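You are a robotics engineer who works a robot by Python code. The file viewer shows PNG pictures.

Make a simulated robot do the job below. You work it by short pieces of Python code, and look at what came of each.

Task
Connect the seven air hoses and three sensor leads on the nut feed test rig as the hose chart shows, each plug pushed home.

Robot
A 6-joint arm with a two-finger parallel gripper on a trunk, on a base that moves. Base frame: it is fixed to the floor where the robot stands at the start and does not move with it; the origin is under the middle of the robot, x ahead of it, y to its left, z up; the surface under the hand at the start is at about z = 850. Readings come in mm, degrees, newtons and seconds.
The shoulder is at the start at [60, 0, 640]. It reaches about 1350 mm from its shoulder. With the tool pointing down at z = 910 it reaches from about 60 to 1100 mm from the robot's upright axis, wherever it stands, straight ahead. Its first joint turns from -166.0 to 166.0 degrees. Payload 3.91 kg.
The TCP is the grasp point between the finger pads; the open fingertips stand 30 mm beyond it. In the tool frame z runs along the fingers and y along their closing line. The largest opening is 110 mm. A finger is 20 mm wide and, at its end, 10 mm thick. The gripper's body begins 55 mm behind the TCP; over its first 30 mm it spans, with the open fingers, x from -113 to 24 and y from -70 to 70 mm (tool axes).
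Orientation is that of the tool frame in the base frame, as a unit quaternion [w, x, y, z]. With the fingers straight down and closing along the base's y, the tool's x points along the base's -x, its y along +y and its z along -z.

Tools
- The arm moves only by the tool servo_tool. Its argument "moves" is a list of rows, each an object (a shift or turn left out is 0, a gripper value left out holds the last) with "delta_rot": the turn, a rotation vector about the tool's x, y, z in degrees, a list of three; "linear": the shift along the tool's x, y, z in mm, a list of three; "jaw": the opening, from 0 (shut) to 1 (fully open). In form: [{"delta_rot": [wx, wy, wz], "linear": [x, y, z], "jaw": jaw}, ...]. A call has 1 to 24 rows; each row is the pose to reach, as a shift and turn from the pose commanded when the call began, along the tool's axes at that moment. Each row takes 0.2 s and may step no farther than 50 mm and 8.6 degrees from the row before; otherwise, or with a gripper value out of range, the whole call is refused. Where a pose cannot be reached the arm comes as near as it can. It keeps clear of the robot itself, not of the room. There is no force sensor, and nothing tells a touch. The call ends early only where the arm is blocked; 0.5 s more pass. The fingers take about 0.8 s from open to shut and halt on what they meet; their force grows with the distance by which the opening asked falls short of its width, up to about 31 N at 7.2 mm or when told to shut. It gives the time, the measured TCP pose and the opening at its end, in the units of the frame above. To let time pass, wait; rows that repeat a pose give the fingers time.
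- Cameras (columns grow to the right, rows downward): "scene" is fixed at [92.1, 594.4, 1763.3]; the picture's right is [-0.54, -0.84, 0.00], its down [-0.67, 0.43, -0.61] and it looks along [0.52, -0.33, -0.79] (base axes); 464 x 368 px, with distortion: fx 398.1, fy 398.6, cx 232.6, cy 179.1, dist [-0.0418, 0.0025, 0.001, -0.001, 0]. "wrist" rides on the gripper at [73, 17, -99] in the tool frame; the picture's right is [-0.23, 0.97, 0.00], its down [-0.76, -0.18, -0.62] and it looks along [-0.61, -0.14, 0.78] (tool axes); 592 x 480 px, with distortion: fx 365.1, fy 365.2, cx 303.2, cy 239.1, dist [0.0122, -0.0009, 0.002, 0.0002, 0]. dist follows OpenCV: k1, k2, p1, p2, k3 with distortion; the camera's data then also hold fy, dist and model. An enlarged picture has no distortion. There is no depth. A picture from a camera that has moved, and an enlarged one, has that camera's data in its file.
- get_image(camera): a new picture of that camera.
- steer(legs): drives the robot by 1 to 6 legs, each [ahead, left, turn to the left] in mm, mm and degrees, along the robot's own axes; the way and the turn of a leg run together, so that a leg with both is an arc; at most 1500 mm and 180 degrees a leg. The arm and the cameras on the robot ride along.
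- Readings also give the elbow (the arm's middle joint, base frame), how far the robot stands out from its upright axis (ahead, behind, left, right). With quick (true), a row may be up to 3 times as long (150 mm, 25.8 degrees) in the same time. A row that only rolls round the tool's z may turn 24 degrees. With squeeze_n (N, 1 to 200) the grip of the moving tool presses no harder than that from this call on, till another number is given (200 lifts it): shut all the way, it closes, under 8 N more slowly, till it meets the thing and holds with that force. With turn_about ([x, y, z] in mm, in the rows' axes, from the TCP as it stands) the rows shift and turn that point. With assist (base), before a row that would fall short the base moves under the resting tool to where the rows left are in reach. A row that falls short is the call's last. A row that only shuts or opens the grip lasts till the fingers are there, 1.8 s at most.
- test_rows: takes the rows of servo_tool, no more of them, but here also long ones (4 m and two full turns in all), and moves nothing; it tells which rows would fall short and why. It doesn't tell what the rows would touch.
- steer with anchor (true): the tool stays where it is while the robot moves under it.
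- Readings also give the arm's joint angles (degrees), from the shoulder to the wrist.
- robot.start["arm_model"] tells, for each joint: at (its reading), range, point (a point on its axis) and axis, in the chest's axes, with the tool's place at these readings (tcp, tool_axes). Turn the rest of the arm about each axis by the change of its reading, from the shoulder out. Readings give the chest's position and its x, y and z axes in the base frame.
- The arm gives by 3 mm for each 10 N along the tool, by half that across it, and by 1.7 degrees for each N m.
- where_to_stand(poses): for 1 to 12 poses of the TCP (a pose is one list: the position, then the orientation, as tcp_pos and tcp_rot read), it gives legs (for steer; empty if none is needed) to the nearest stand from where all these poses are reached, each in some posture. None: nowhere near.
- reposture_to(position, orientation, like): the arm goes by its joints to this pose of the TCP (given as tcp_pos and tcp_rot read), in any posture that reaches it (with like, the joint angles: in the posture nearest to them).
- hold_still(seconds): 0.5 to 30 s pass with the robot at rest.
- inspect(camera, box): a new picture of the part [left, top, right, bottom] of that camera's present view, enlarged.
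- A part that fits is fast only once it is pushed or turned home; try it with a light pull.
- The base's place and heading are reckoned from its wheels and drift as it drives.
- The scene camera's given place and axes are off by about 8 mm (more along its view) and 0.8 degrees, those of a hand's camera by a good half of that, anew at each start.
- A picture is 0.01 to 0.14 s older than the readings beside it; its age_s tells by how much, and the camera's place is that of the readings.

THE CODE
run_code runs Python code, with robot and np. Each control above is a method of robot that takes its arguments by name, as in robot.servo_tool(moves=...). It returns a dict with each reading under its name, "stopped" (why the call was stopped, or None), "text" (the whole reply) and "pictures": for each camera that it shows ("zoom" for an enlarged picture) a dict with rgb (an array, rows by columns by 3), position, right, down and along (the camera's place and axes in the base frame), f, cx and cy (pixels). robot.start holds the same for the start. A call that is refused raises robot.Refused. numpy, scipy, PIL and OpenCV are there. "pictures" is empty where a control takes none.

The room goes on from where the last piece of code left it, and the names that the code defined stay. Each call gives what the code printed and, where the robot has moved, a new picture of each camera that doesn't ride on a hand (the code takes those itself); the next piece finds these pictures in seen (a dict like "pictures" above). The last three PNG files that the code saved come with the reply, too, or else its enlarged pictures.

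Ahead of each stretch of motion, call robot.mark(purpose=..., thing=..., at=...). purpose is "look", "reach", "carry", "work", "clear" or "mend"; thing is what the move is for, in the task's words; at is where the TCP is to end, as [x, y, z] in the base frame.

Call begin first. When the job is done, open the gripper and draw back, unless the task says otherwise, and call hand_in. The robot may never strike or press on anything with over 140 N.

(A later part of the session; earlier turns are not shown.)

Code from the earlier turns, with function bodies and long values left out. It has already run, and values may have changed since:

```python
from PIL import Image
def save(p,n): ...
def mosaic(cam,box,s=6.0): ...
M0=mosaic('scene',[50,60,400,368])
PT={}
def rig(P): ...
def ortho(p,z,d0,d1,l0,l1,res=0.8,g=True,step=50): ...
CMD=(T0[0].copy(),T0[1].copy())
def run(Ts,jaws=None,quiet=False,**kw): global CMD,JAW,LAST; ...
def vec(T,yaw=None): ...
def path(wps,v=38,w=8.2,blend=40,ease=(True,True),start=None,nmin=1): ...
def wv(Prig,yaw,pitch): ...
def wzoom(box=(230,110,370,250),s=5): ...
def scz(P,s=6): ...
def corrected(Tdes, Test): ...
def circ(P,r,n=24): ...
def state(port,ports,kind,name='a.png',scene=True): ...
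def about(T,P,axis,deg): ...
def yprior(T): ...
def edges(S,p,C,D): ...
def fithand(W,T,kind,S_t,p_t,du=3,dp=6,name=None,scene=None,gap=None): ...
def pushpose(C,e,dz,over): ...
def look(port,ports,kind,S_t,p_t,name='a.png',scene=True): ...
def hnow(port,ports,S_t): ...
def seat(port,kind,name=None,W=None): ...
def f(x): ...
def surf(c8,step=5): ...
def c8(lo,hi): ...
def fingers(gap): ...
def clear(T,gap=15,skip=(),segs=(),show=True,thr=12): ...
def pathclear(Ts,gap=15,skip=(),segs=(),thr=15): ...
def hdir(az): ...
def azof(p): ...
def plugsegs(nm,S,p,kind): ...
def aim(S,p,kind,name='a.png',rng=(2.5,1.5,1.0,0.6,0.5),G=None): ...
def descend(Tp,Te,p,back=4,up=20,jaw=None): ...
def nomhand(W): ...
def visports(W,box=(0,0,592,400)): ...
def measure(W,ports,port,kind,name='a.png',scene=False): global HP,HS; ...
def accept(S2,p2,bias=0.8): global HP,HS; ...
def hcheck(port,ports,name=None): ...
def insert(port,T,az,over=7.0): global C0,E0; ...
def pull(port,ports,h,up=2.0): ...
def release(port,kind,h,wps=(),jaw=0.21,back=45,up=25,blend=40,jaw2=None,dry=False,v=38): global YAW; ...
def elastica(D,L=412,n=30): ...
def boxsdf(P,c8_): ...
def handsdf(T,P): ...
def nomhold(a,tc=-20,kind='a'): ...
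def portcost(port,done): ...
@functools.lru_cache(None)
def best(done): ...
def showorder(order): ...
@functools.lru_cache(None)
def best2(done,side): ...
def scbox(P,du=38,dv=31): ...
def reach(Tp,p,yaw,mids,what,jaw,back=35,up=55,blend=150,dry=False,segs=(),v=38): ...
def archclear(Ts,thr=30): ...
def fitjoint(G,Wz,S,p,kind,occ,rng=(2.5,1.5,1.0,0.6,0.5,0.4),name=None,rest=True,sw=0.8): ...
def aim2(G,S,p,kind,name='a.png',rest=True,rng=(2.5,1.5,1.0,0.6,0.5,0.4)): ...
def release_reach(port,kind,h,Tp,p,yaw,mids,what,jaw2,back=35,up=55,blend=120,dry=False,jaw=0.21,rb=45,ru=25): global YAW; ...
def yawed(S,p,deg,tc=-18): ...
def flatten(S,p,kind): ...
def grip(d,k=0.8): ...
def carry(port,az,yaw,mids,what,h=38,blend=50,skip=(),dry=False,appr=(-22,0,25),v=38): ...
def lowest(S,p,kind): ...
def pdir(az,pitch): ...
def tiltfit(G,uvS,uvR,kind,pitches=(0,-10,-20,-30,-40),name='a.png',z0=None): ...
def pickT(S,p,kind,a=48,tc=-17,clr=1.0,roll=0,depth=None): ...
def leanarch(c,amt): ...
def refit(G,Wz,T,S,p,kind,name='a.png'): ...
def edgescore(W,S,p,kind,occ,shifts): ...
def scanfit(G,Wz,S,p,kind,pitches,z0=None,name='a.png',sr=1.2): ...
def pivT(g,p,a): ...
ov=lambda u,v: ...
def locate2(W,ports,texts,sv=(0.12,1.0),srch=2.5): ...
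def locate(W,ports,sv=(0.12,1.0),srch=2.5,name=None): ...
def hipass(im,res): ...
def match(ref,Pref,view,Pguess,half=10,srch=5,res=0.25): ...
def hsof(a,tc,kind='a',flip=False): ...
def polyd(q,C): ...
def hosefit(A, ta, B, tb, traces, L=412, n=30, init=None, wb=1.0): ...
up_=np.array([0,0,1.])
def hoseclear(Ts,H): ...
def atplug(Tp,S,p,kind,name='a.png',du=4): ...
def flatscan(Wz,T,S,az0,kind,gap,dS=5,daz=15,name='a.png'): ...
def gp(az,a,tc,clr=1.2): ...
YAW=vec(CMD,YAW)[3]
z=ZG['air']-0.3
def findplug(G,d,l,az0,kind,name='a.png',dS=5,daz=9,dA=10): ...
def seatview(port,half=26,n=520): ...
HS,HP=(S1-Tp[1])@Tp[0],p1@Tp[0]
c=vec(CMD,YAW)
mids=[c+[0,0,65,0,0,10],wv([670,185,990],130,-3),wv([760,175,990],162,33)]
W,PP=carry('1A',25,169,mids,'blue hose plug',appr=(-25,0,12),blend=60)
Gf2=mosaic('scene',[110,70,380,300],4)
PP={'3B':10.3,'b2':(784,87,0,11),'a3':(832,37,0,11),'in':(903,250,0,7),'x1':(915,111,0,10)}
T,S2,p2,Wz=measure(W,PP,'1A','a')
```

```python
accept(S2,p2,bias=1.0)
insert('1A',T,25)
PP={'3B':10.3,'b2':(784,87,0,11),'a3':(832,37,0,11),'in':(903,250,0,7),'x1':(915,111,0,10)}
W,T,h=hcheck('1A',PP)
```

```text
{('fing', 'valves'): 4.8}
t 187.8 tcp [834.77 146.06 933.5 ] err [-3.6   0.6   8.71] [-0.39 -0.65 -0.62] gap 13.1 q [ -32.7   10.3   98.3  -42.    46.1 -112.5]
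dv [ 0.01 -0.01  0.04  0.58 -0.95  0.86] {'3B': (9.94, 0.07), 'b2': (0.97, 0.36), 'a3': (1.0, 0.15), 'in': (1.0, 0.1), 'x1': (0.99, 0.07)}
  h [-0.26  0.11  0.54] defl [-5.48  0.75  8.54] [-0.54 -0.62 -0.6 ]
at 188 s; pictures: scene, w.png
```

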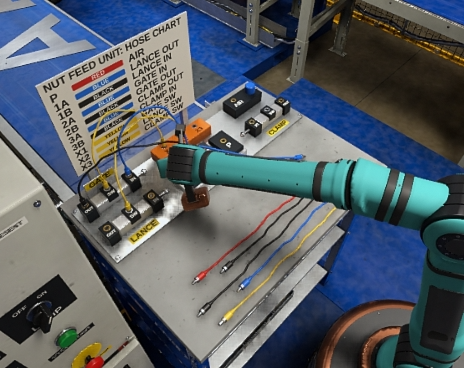

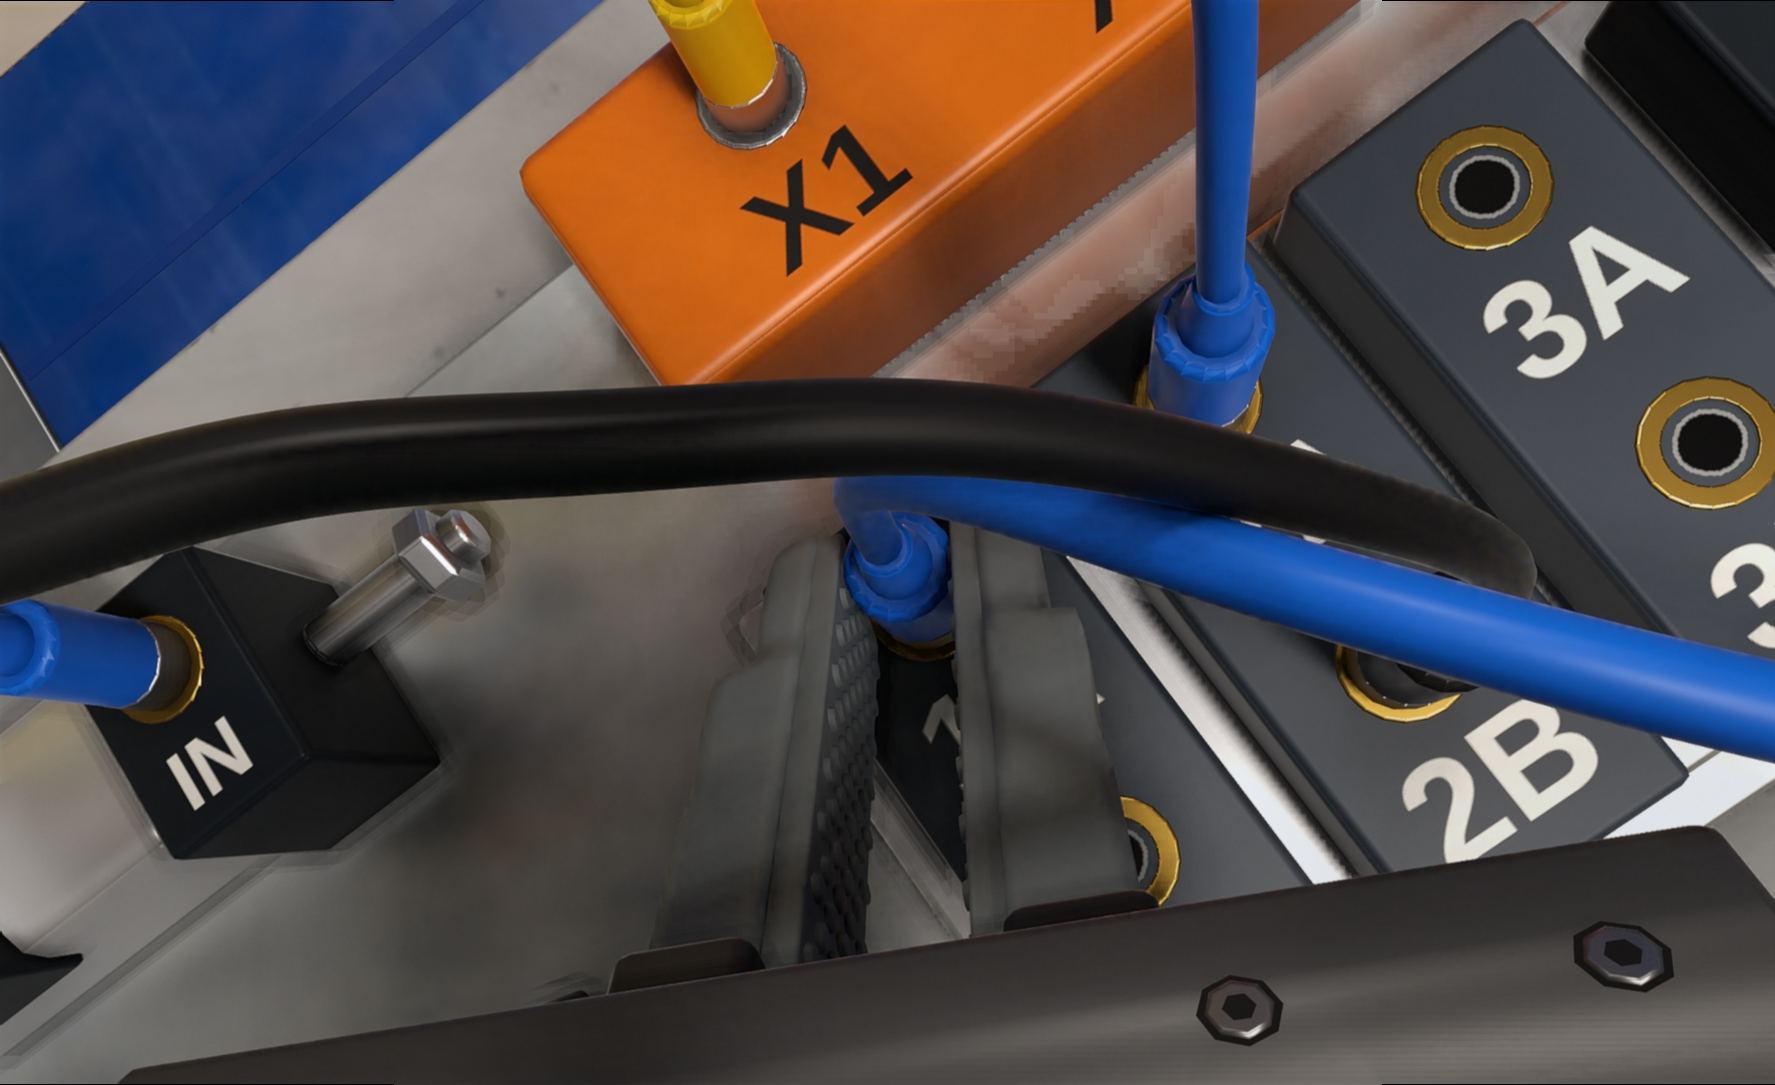

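```python
W,T,h2=pull('1A',PP,h[2])
G=mosaic('scene',[180,110,340,210],6); save(G,'b.png'); o=ortho(G,857,540,800,-300,0,0.4,step=20); (o if hasattr(o,'save') else Image.fromarray(o)).save('a.png')
Wf=mosaic('wrist',[0,0,592,480],1.5); save(Wf,'w.png')
```

```text
t 189.0 tcp [835.14 145.87 933.4 ] err [-1.03 -0.62 -0.94] [-0.37 -0.28 -0.67] gap 13.3 q [ -32.7   10.2   98.1  -41.3   46.5 -113.1]
dv [ 0.04  0.01  0.02  0.23 -0.61  0.54] {'3B': (9.41, 0.07), 'b2': (0.78, 0.34), 'a3': (1.0, 0.15), 'in': (1.0, 0.12), 'x1': (0.99, 0.09)}
  h [-0.24  0.03  0.54] defl [-2.88 -0.43 -0.79] [-0.43 -0.   -0.61]
at 190 s; pictures: scene, b.png, a.png, w.png
```

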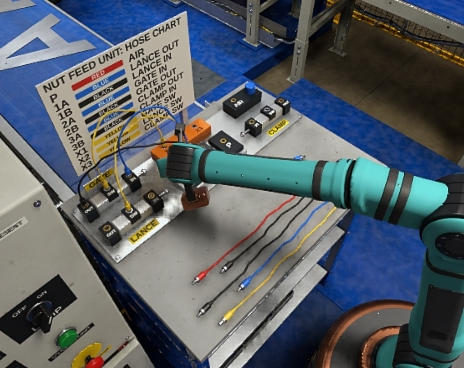

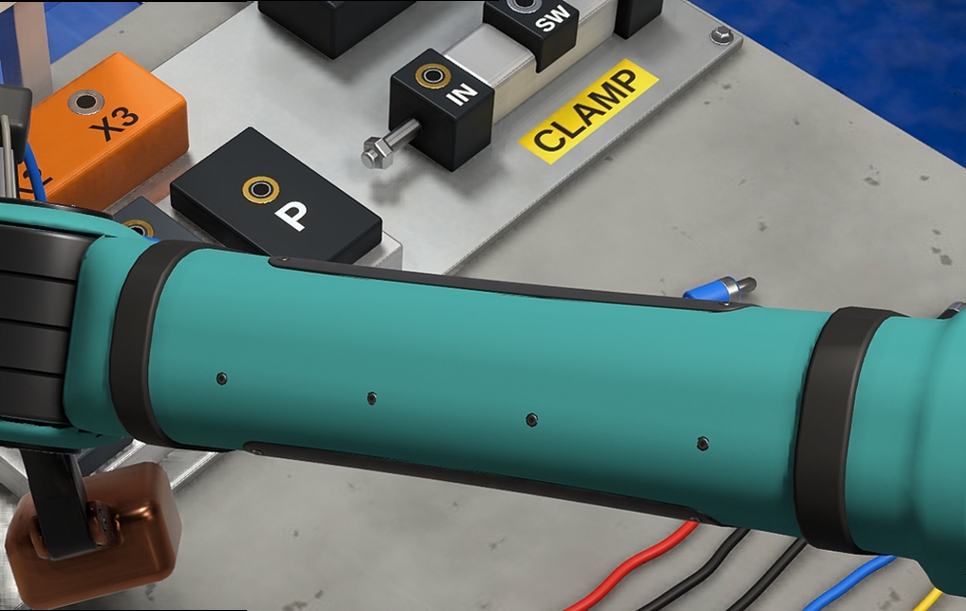

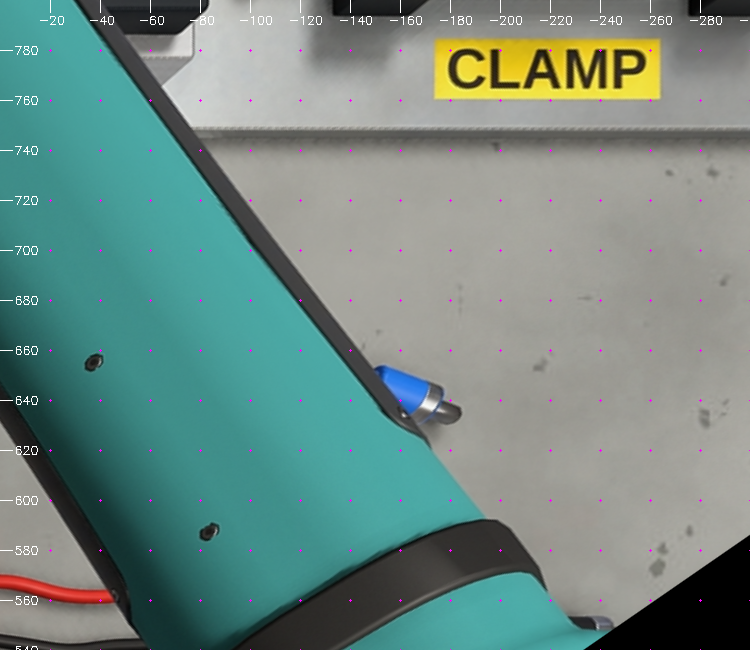

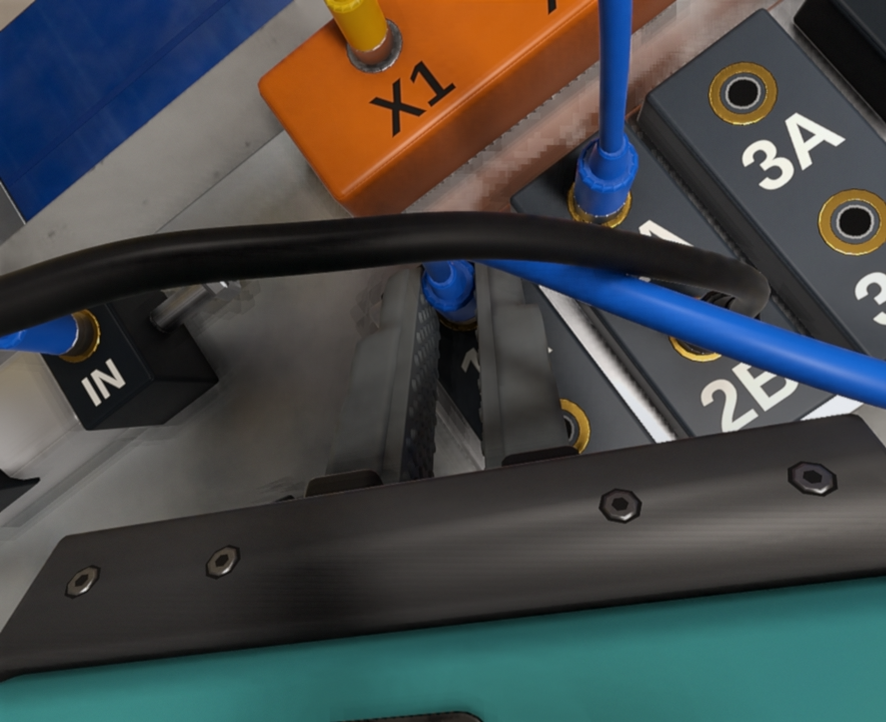

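```python
S1,p1=findplug(G,638,-173,-66,'a',dS=3,dA=4)
AG,TC=40,-21; ph=hdir(azof(p1)+8); Tp=pickT(S1-20*p1+20*ph,ph,'a',a=AG,tc=TC); print(vec(Tp,-100)); clear(Tp,23,thr=25)
H=hosefit(PT['1A']+[0,0,36],up_,S1-36*p1,-p1,[]); print(rig(H).round()[::3].tolist()); hoseclear([Tp],H[:-4])
mids=[wv([700,170,1040],135,15),wv([640,40,1050],10,0),wv([645,-100,1000],-80,-25)]
release_reach('1A','a',h2[2],Tp,ph,-100,mids,'',0.21,back=10,up=55,dry=True)
pre=vec(Tp,-100); pre[2]+=55; Ts,V=path(mids+[pre],start=wv([780,165,1000],169,42),blend=120); hoseclear(Ts,H)
```

```text
plug (score 1.42) [ 637.52 -171.27  857.05] az -68.9
[ 665.83   18.21  880.16 -105.24    0.    -40.  ]
{('fing', 'table'): 0.6, ('cam', 'Pblk'): 21.1}
cost 39.7
[[851.0, 137.0, 934.0], [840.0, 124.0, 970.0], [816.0, 99.0, 991.0], [788.0, 69.0, 993.0], [762.0, 39.0, 981.0], [739.0, 12.0, 961.0], [719.0, -14.0, 936.0], [701.0, -40.0, 910.0], [683.0, -69.0, 886.0], [667.0, -101.0, 866.0], [650.0, -138.0, 857.0]]
own hose 7 row 0
39 rows {} joint margin [129.  80.  46. 124.  22.  48.] min|J5| 47.0 max step [1. 2. 2. 4. 8. 8.]
arches {}
[[ 829.  150.  949.  169.    0.   42.]
 [ 770.  163. 1008.  157.    0.   33.]
 [ 717.  164. 1032.  137.    0.   19.]
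 [ 690.  148. 1042.  114.    0.   12.]
 [ 678.  123. 1044.   90.    0.   10.]
 [ 667.   98. 1046.   66.    0.    7.]
 [ 655.   73. 1047.   42.    0.    4.]
 [ 645.   46. 1048.   18.    0.    0.]
 [ 641.   15. 1041.   -6.    0.   -5.]
 [ 642.  -21. 1028.  -29.    0.  -11.]
 [ 643.  -57. 1015.  -53.    0.  -17.]
 [ 646.  -93.  997.  -76.    0.  -25.]
 [ 653. -122.  955.  -97.    0.  -35.]]
own hose 21 row 35
at 190 s; pictures: a.png
```

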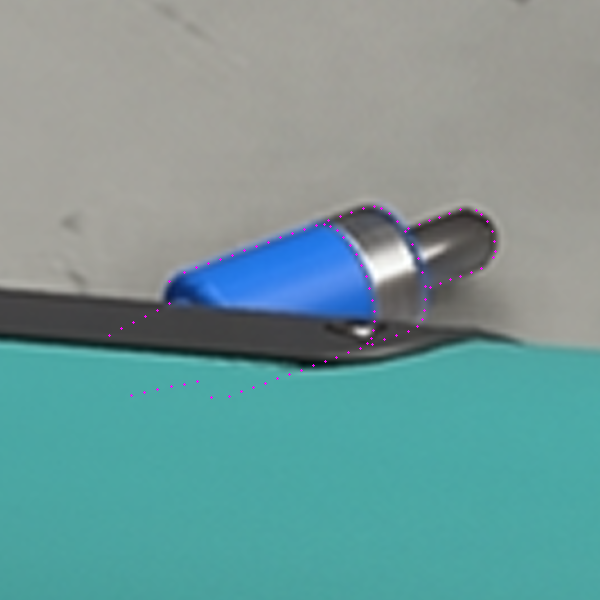

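```python
release_reach('1A','a',h2[2],Tp,ph,-100,mids,'free plug of the blue hose from 1A',0.21,back=10,up=55)
G2=mosaic('scene',[130,80,350,240],4); save(G2,'b.png')
Wf=mosaic('wrist',[0,0,592,480],2)
Te,S1,p1,Wz=aim2(G,S1,p1,'a',rest=True); save(Wf,'w.png')
```

```text
39 rows {} joint margin [129.  80.  46. 124.  22.  48.] min|J5| 47.0 max step [1. 2. 2. 4. 8. 8.]
arches {}
t 199.5 tcp [ 651.93 -130.84  936.1 ] err [-5.29  2.    1.54] [-0.39 -0.28 -0.62] gap 23.4 q [-13.8   7.3 100.8 -34.2  93.4 124.5]
plug [ 637.94 -171.11  857.02] az -70.9 pitch -1.7 cam shift [-1.01  0.28  0.04] off [-4.4   1.16  1.59]
at 199 s; pictures: scene, b.png, a.png, w.png
```

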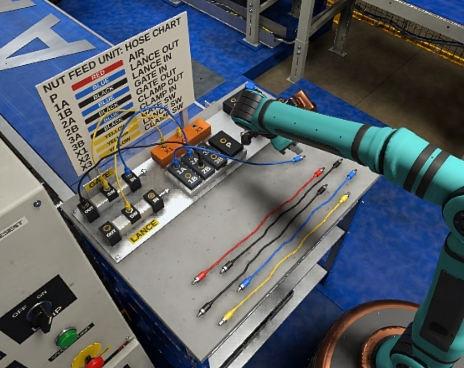

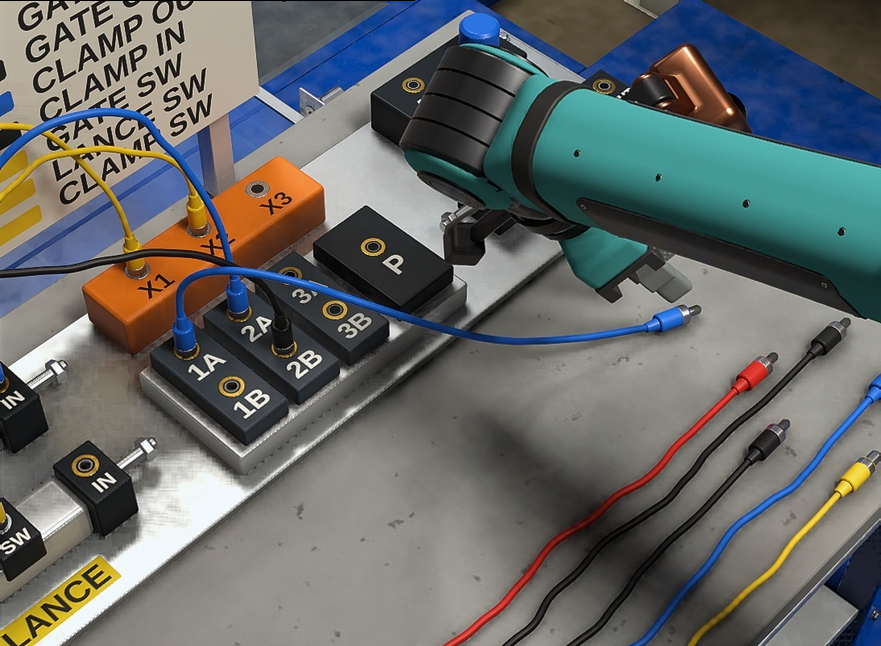

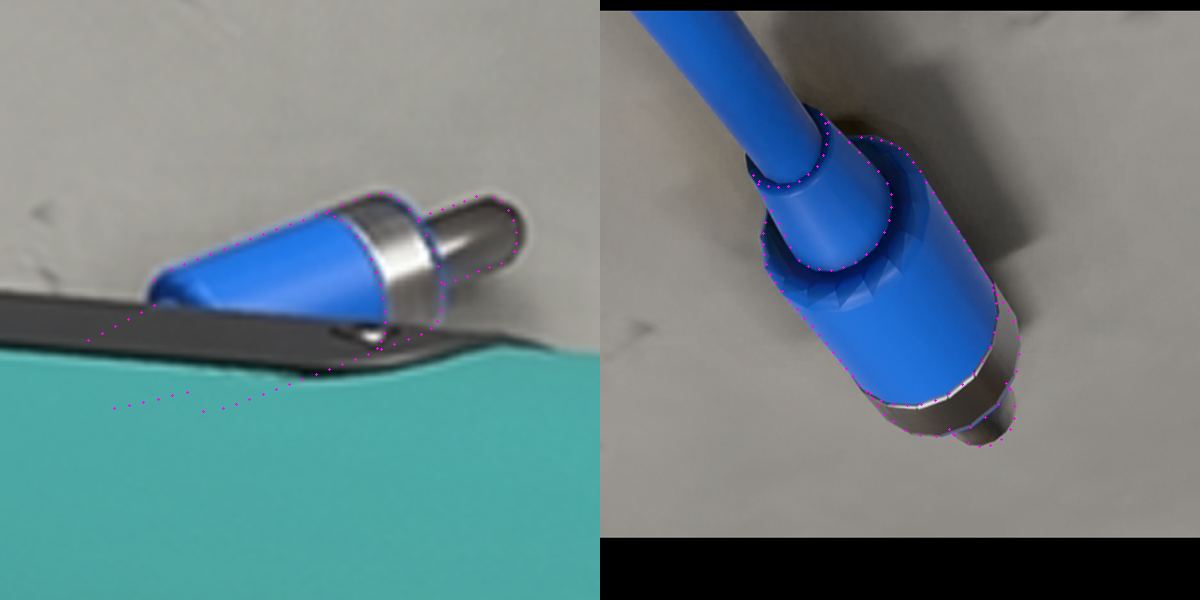

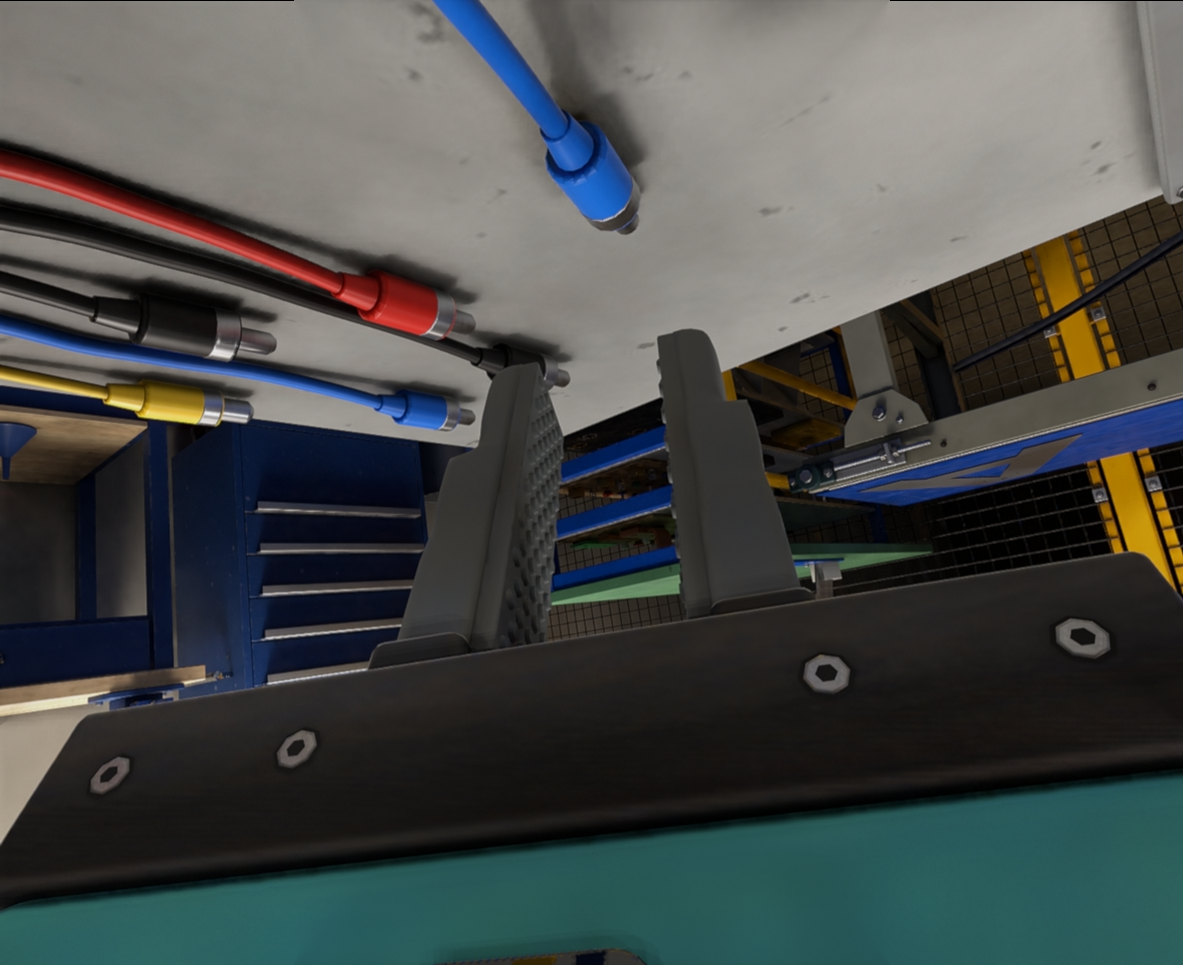

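```python
G=scz(S1); Te,S1,p1,Wz=aim2(G,S1,p1,'a',rest=True)
Wf['dv']=Wz['dv']
H=hosefit(PT['1A']+[0,0,36],up_,S1-36*p1,-p1,[(G2,[(182,290),(200,273),(235,271),(290,280),(350,298),(420,320),(480,338),(540,341),(600,336)]),(Wf,[(520,85),(460,10)])],init=H); print(rig(H).round()[::3].tolist())
for a in (38,40,42):
  for dz in (0,4,8,11):
    ph=hdir(azof(p1)+dz); Tt=pickT(S1-20*p1+20*ph,ph,'a',a=a,tc=-21); print(a,dz,handsdf(Tt,H[:-4]).min().round(),end=' | ')
Image.fromarray(np.hstack([seatview(k) for k in ('1A','2A','2B')])).save('b.png')
```

```text
plug [ 637.84 -171.28  857.02] az -70.7 pitch -1.8 cam shift [-1.01  0.18  0.14] off [-4.4   1.06  1.69]
cost 50.5
[[851.0, 137.0, 934.0], [842.0, 129.0, 972.0], [812.0, 108.0, 987.0], [779.0, 84.0, 980.0], [752.0, 58.0, 963.0], [729.0, 31.0, 942.0], [710.0, 3.0, 919.0], [693.0, -29.0, 898.0], [679.0, -64.0, 881.0], [665.0, -100.0, 867.0], [650.0, -137.0, 858.0]]
38 0 4.0 | 38 4 14.0 | 38 8 24.0 | 38 11 30.0 | 40 0 2.0 | 40 4 12.0 | 40 8 21.0 | 40 11 28.0 | 42 0 -1.0 | 42 4 9.0 | 42 8 19.0 | 42 11 26.0 |
at 199 s; pictures: w.png, a.png, b.png
```

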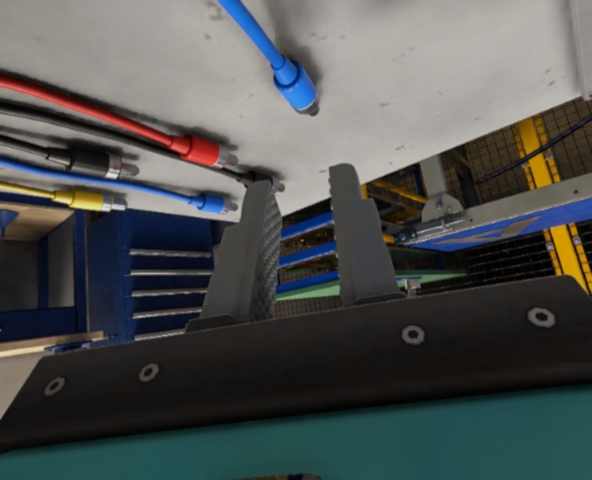

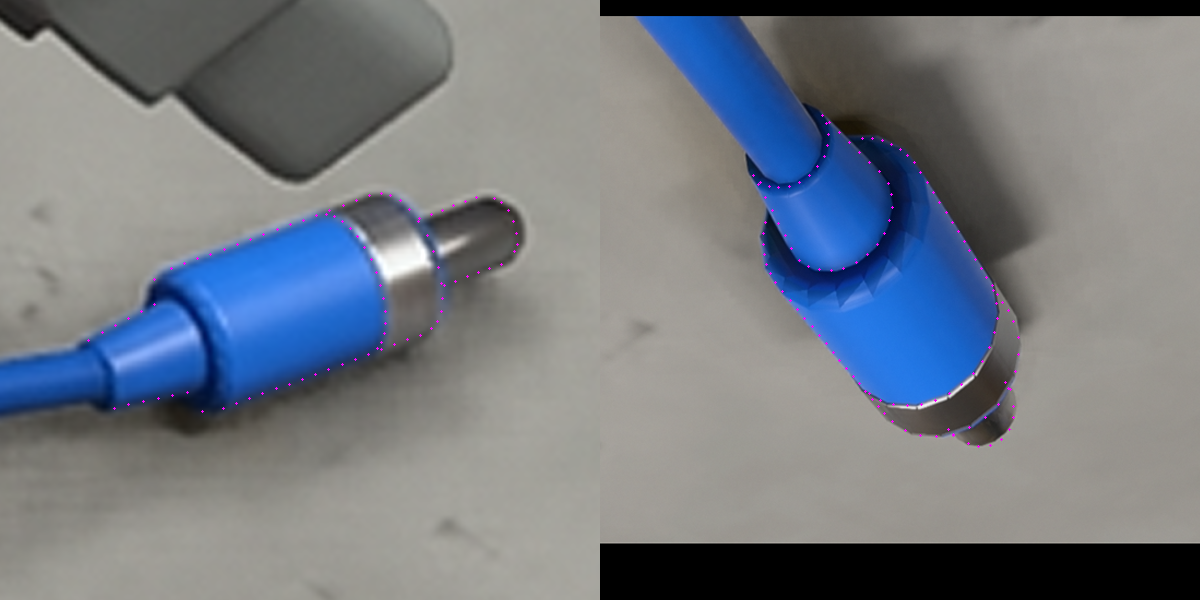

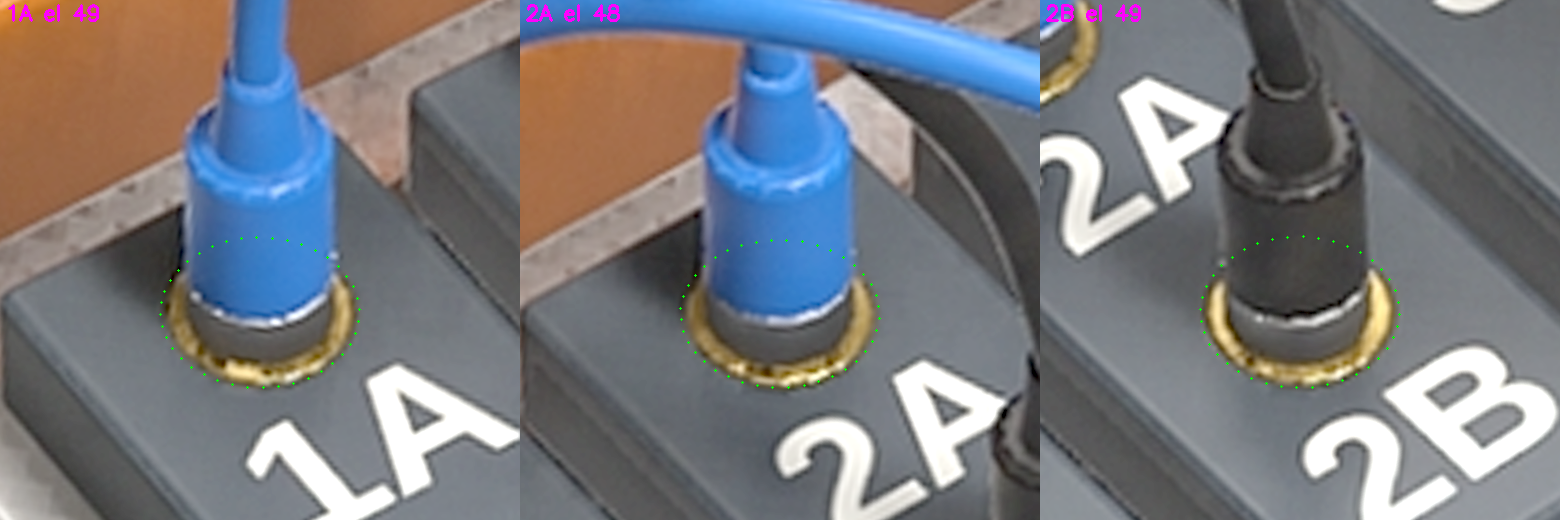

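```python
AG,TC=42,-21; g=S1-20*p1; g[2]=857.3; ph=hdir(azof(p1)+6); Tp=pickT(g+20*ph,ph,'a',a=AG,tc=TC); HS,HP=(g+20*ph-Tp[1])@Tp[0],ph@Tp[0]
descend(Tp,Te,ph,back=0); d=atplug(Tp,S1,p1,'a')
```

```text
t 200.9 tcp [ 650.38 -138.8   880.4 ] err [-4.28  2.34  2.1 ] [-0.34 -0.19 -0.67] gap 23.4 q [-13.7   8.2 106.4 -37.4  87.2 124.7]
score 2.79 plug is off by (side, up) -0.33 0.06 dir [-0.32  1.04 -0.51]
at 201 s; pictures: scene, a.png
```

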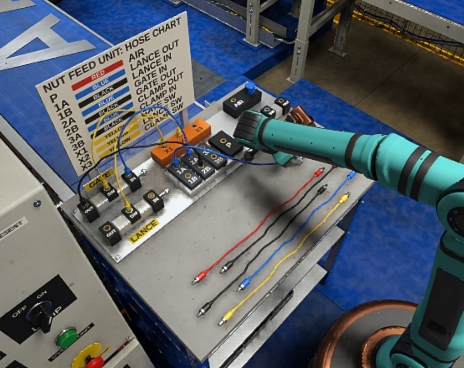

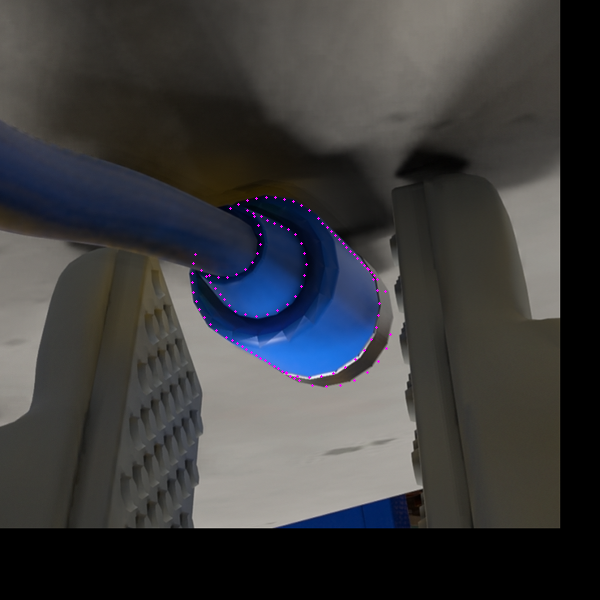

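```python
run([CMD],[0.0])
Wz=wzoom(); T=nomhand(Wz); S2,p2=fithand(Wz,T,'a',HS,HP,name='a.png',dp=3); accept(S2,p2,0.5)
c=vec(CMD,YAW)
mids=[c+[0,0,65,0,0,10],wv([620,-50,1000],-108,8),wv([570,130,1010],-116,32),wv([660,320,1010],-124,42)]
carry('LOUT',-36,-130,mids,'blue hose plug',appr=(-25,0,20),blend=80,dry=True)
```

```text
t 201.4 tcp [ 649.92 -138.58  880.4 ] err [-4.75  2.55  2.1 ] [-0.5 -0.1 -0.6] gap 13.7 q [-13.8   8.2 106.4 -37.4  87.3 124.8]
grid a 42.8 u -0.45 y 0.0 score 2.65 (alt a 39.8: 2.09) -> a 43.0 S [-9.8   0.15 38.94] side 0.1
22 rows {} joint margin [124.  71.  35. 129.  28.  10.] min|J5| 29.0 max step [4. 3. 3. 7. 5. 4.]
arches {}
[[ 655. -141.  897. -101.   -0.  -39.]
 [ 647. -122.  953. -102.   -0.  -24.]
 [ 634.  -86.  977. -105.   -0.   -8.]
 [ 617.  -35.  997. -108.   -0.    8.]
 [ 596.   37. 1005. -112.    0.   20.]
 [ 582.  111. 1008. -115.    0.   29.]
 [ 597.  185. 1010. -118.    0.   35.]
 [ 629.  253. 1010. -121.    0.   38.]
 [ 673.  314. 1007. -124.    0.   41.]
 [ 739.  349.  997. -128.    0.   42.]
 [ 797.  373.  979. -130.    0.   45.]]
{('fing', 'lance'): 4.5}
arches {'X2': (22, 0)}
at 201 s; pictures: scene, a.png
```

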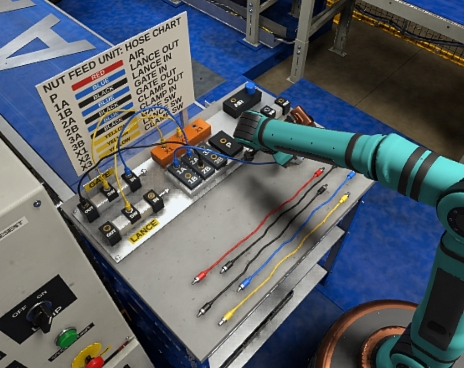

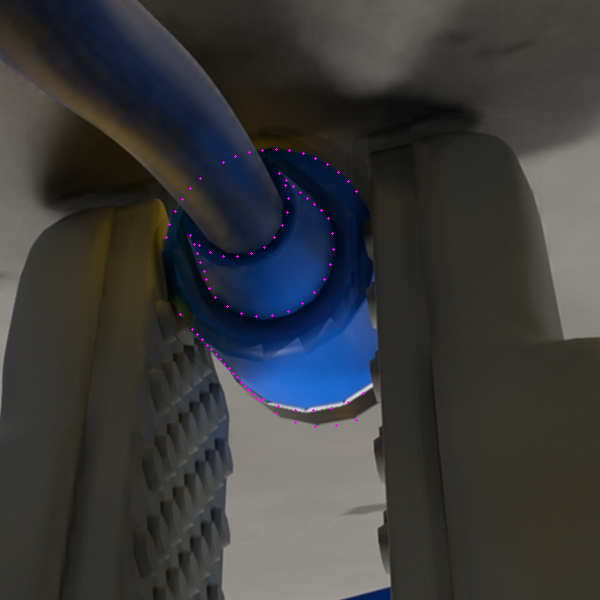

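```python
W,PP=carry('LOUT',-36,-130,mids,'blue hose plug',appr=(-25,0,20),blend=80)
Gf2=mosaic('scene',[50,80,260,290],5); save(Gf2,'w.png')
```

```text
22 rows {} joint margin [124.  71.  35. 129.  28.  10.] min|J5| 29.0 max step [4. 3. 3. 7. 5. 4.]
arches {}
t 206.3 tcp [805.75 381.54 967.9 ] err [-1.02  1.25 -1.2 ] [-0.25 -0.09 -0.39] gap 13.7 q [-40.2  10.6  94.8  13.5  29.  161.6]
{}
at 206 s; pictures: scene, b.png, w.png
```

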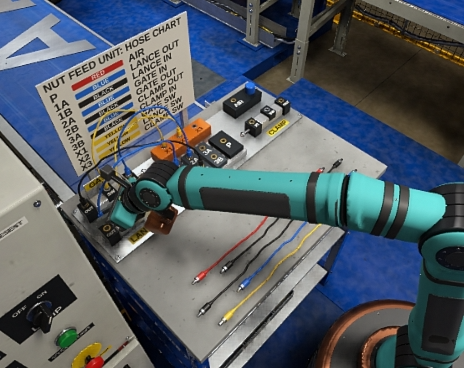

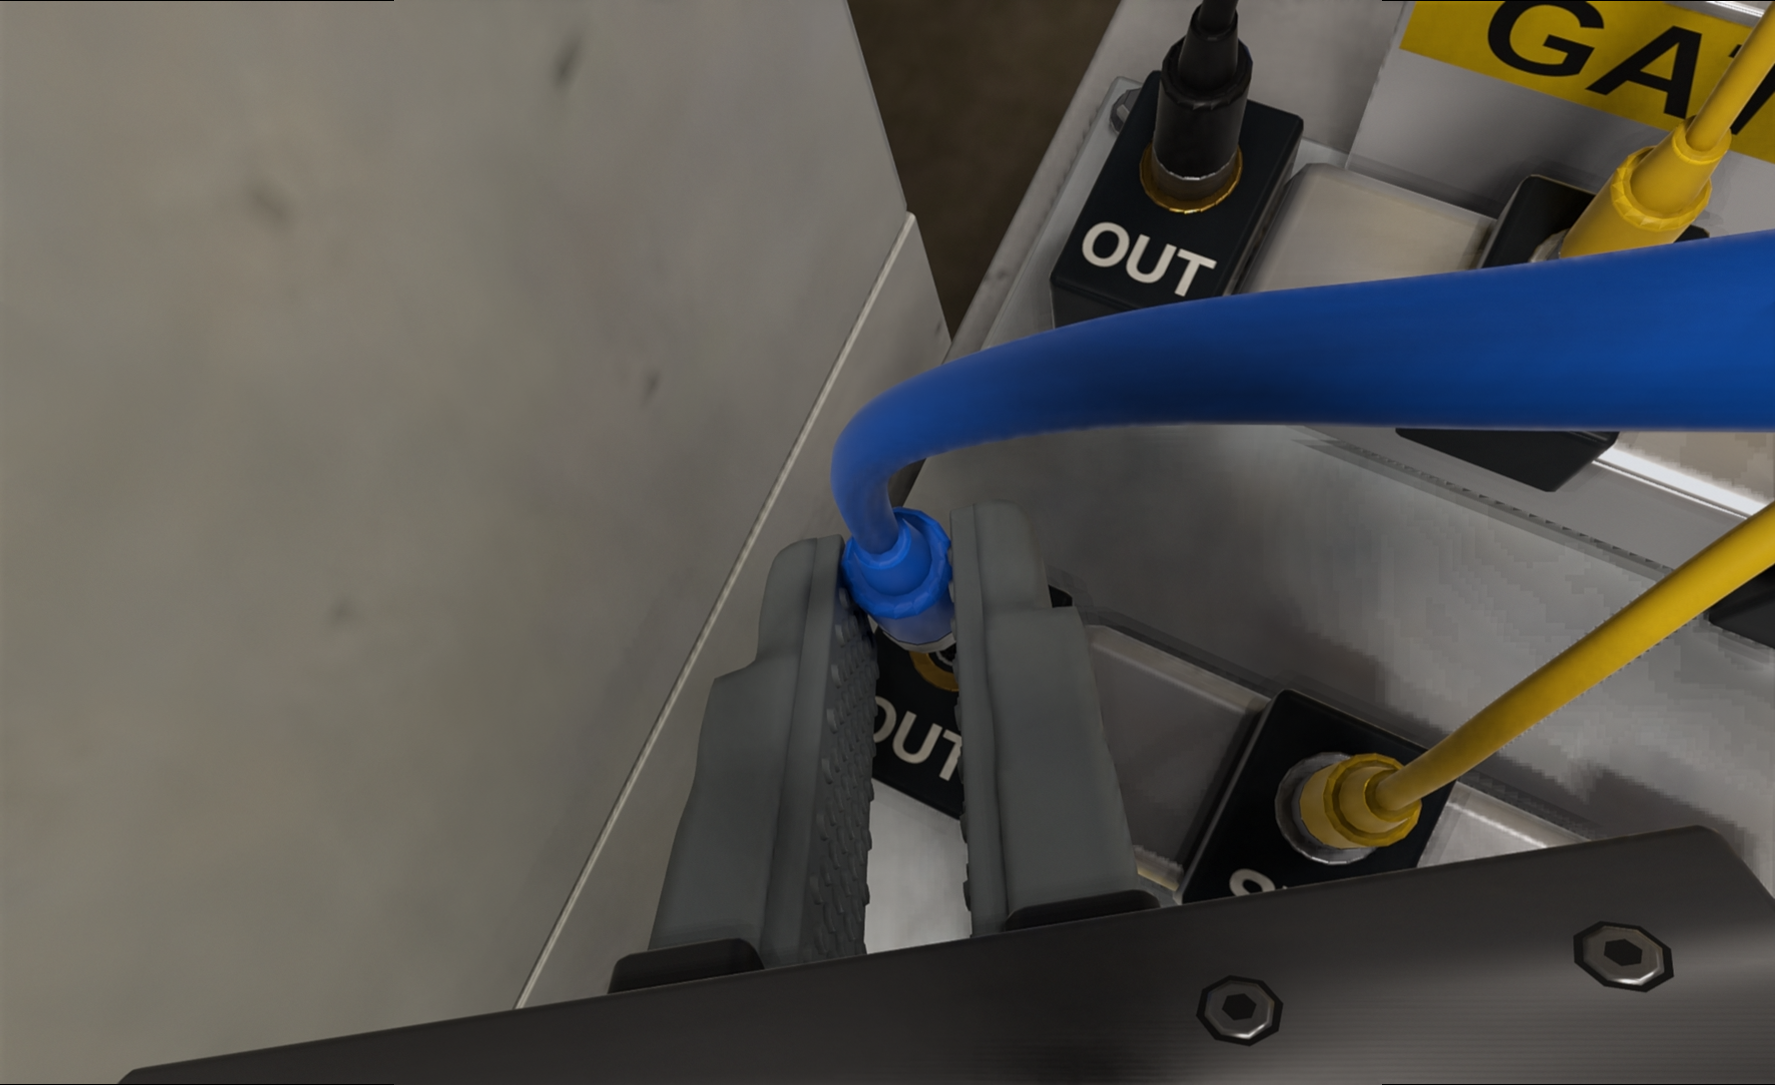

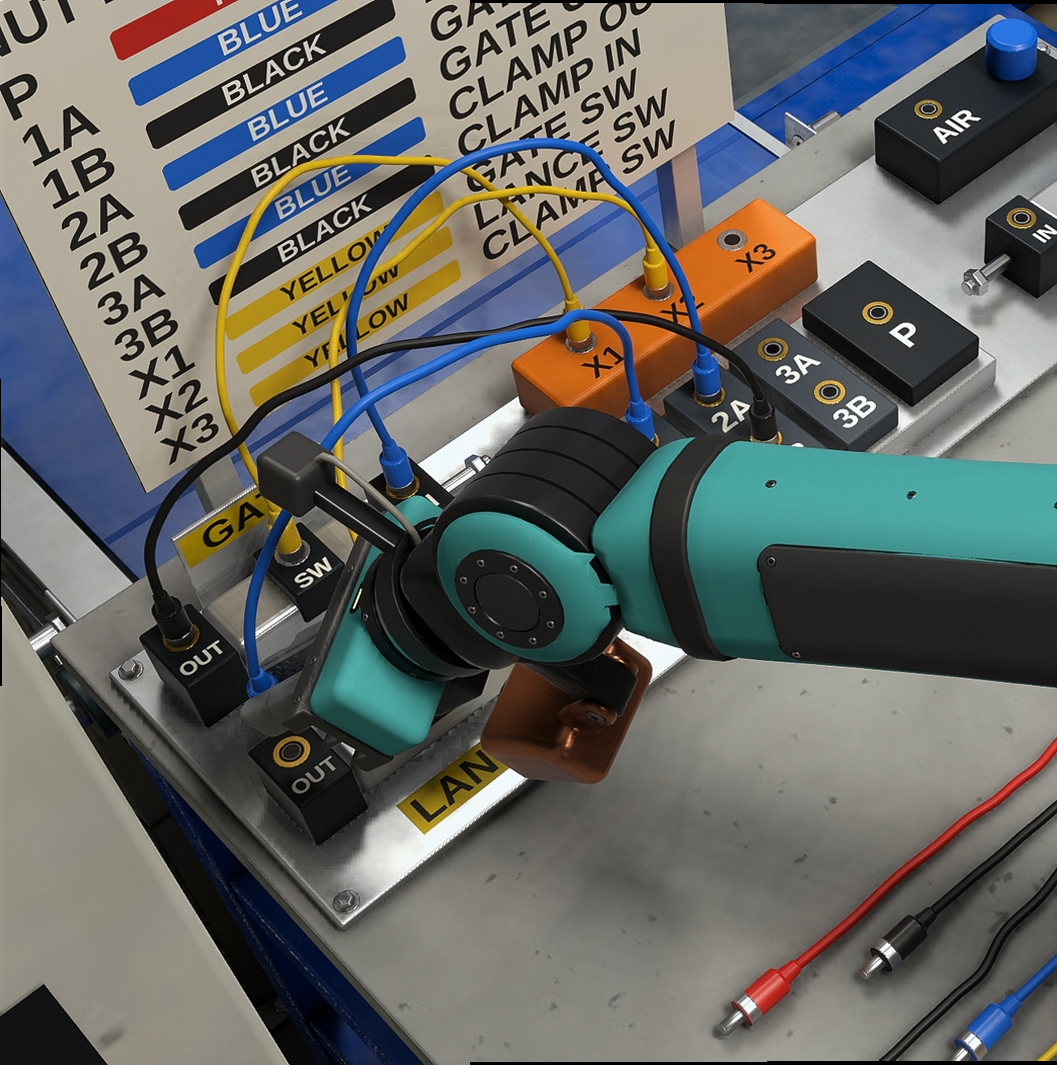

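```python
PP={'go':(903,392,0,8),'lo':(803,391,0,5)}
T,S2,p2,Wz=measure(W,PP,'LOUT','a',scene=True)
A=np.array(ortho(M0,z,785,845,300,415,0.15,step=10)); B=np.array(ortho(W,z,785,845,300,415,0.15,step=10)); Image.fromarray(np.vstack([A,B])).save('b.png')
```

```text
dv [-0.05  0.08  0.03 -1.94 -1.07 -0.48] {'go': (0.99, 0.04), 'lo': (0.99, 0.07)}
off [-3.26 -0.3  -0.98] [-0.47 -0.05 -0.29] nominal a 43.5 [-9.8   0.15 38.94]
grid a 42.7 u 0.10 y 0.0 score 2.38 (alt a 39.7: 2.21) -> a 42.8 S [-9.6  -0.02 38.64] side -0.2
tip rel port: nominal [-1.66 -0.76 24.34] fit [-1.96 -0.72 24.69] tilt [-0.63 -0.7 ]
at 206 s; pictures: a.png, b.png
```

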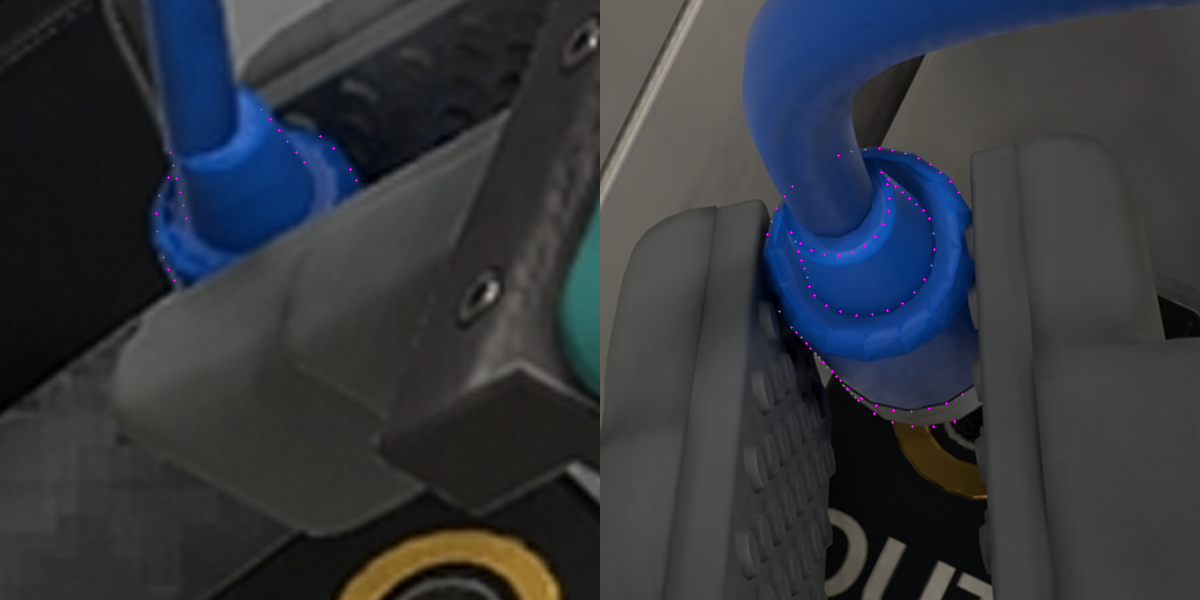

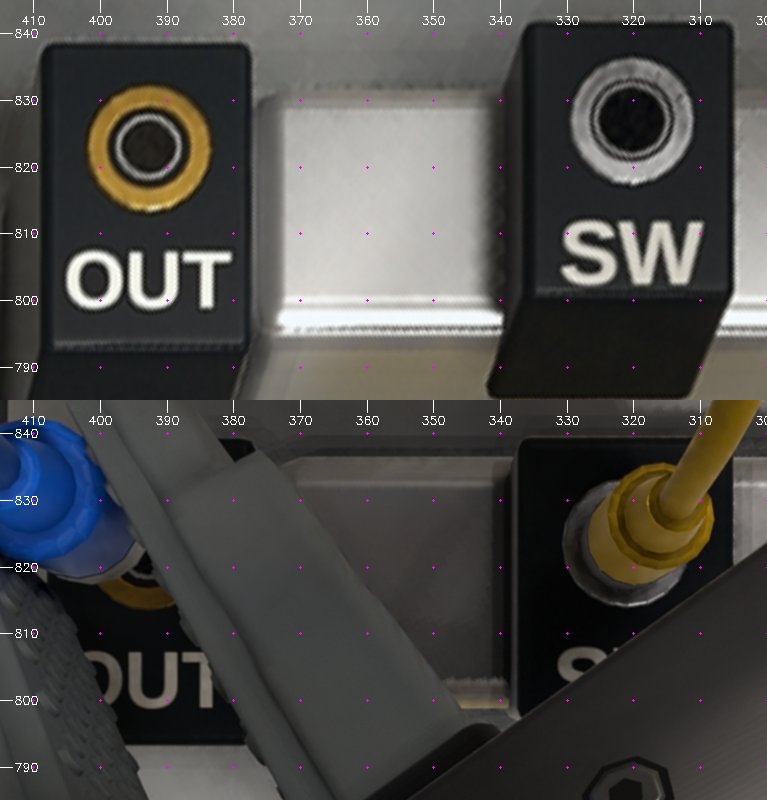

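```python
accept(S2,p2,bias=0.7)
insert('LOUT',T,-36)
W,T,h=hcheck('LOUT',PP)
```

```text
{('fing', 'lance'): 4.2}
t 208.3 tcp [807.94 380.38 942.7 ] err [-2.23 -1.32 17.37] [ 1.22 -2.03 -0.51] gap 13.7 q [-39.8  11.2  97.7  18.8  23.5 156.5]
dv [ 0.02 -0.01  0.03  0.12  0.43  0.2 ] {'go': (0.99, 0.05), 'lo': (0.88, 0.03)}
  h [ 1.84 -0.37 12.34] defl [-4.2  -2.66 17.33] [ 1.14 -2.16 -0.42]
at 208 s; pictures: scene, w.png
```

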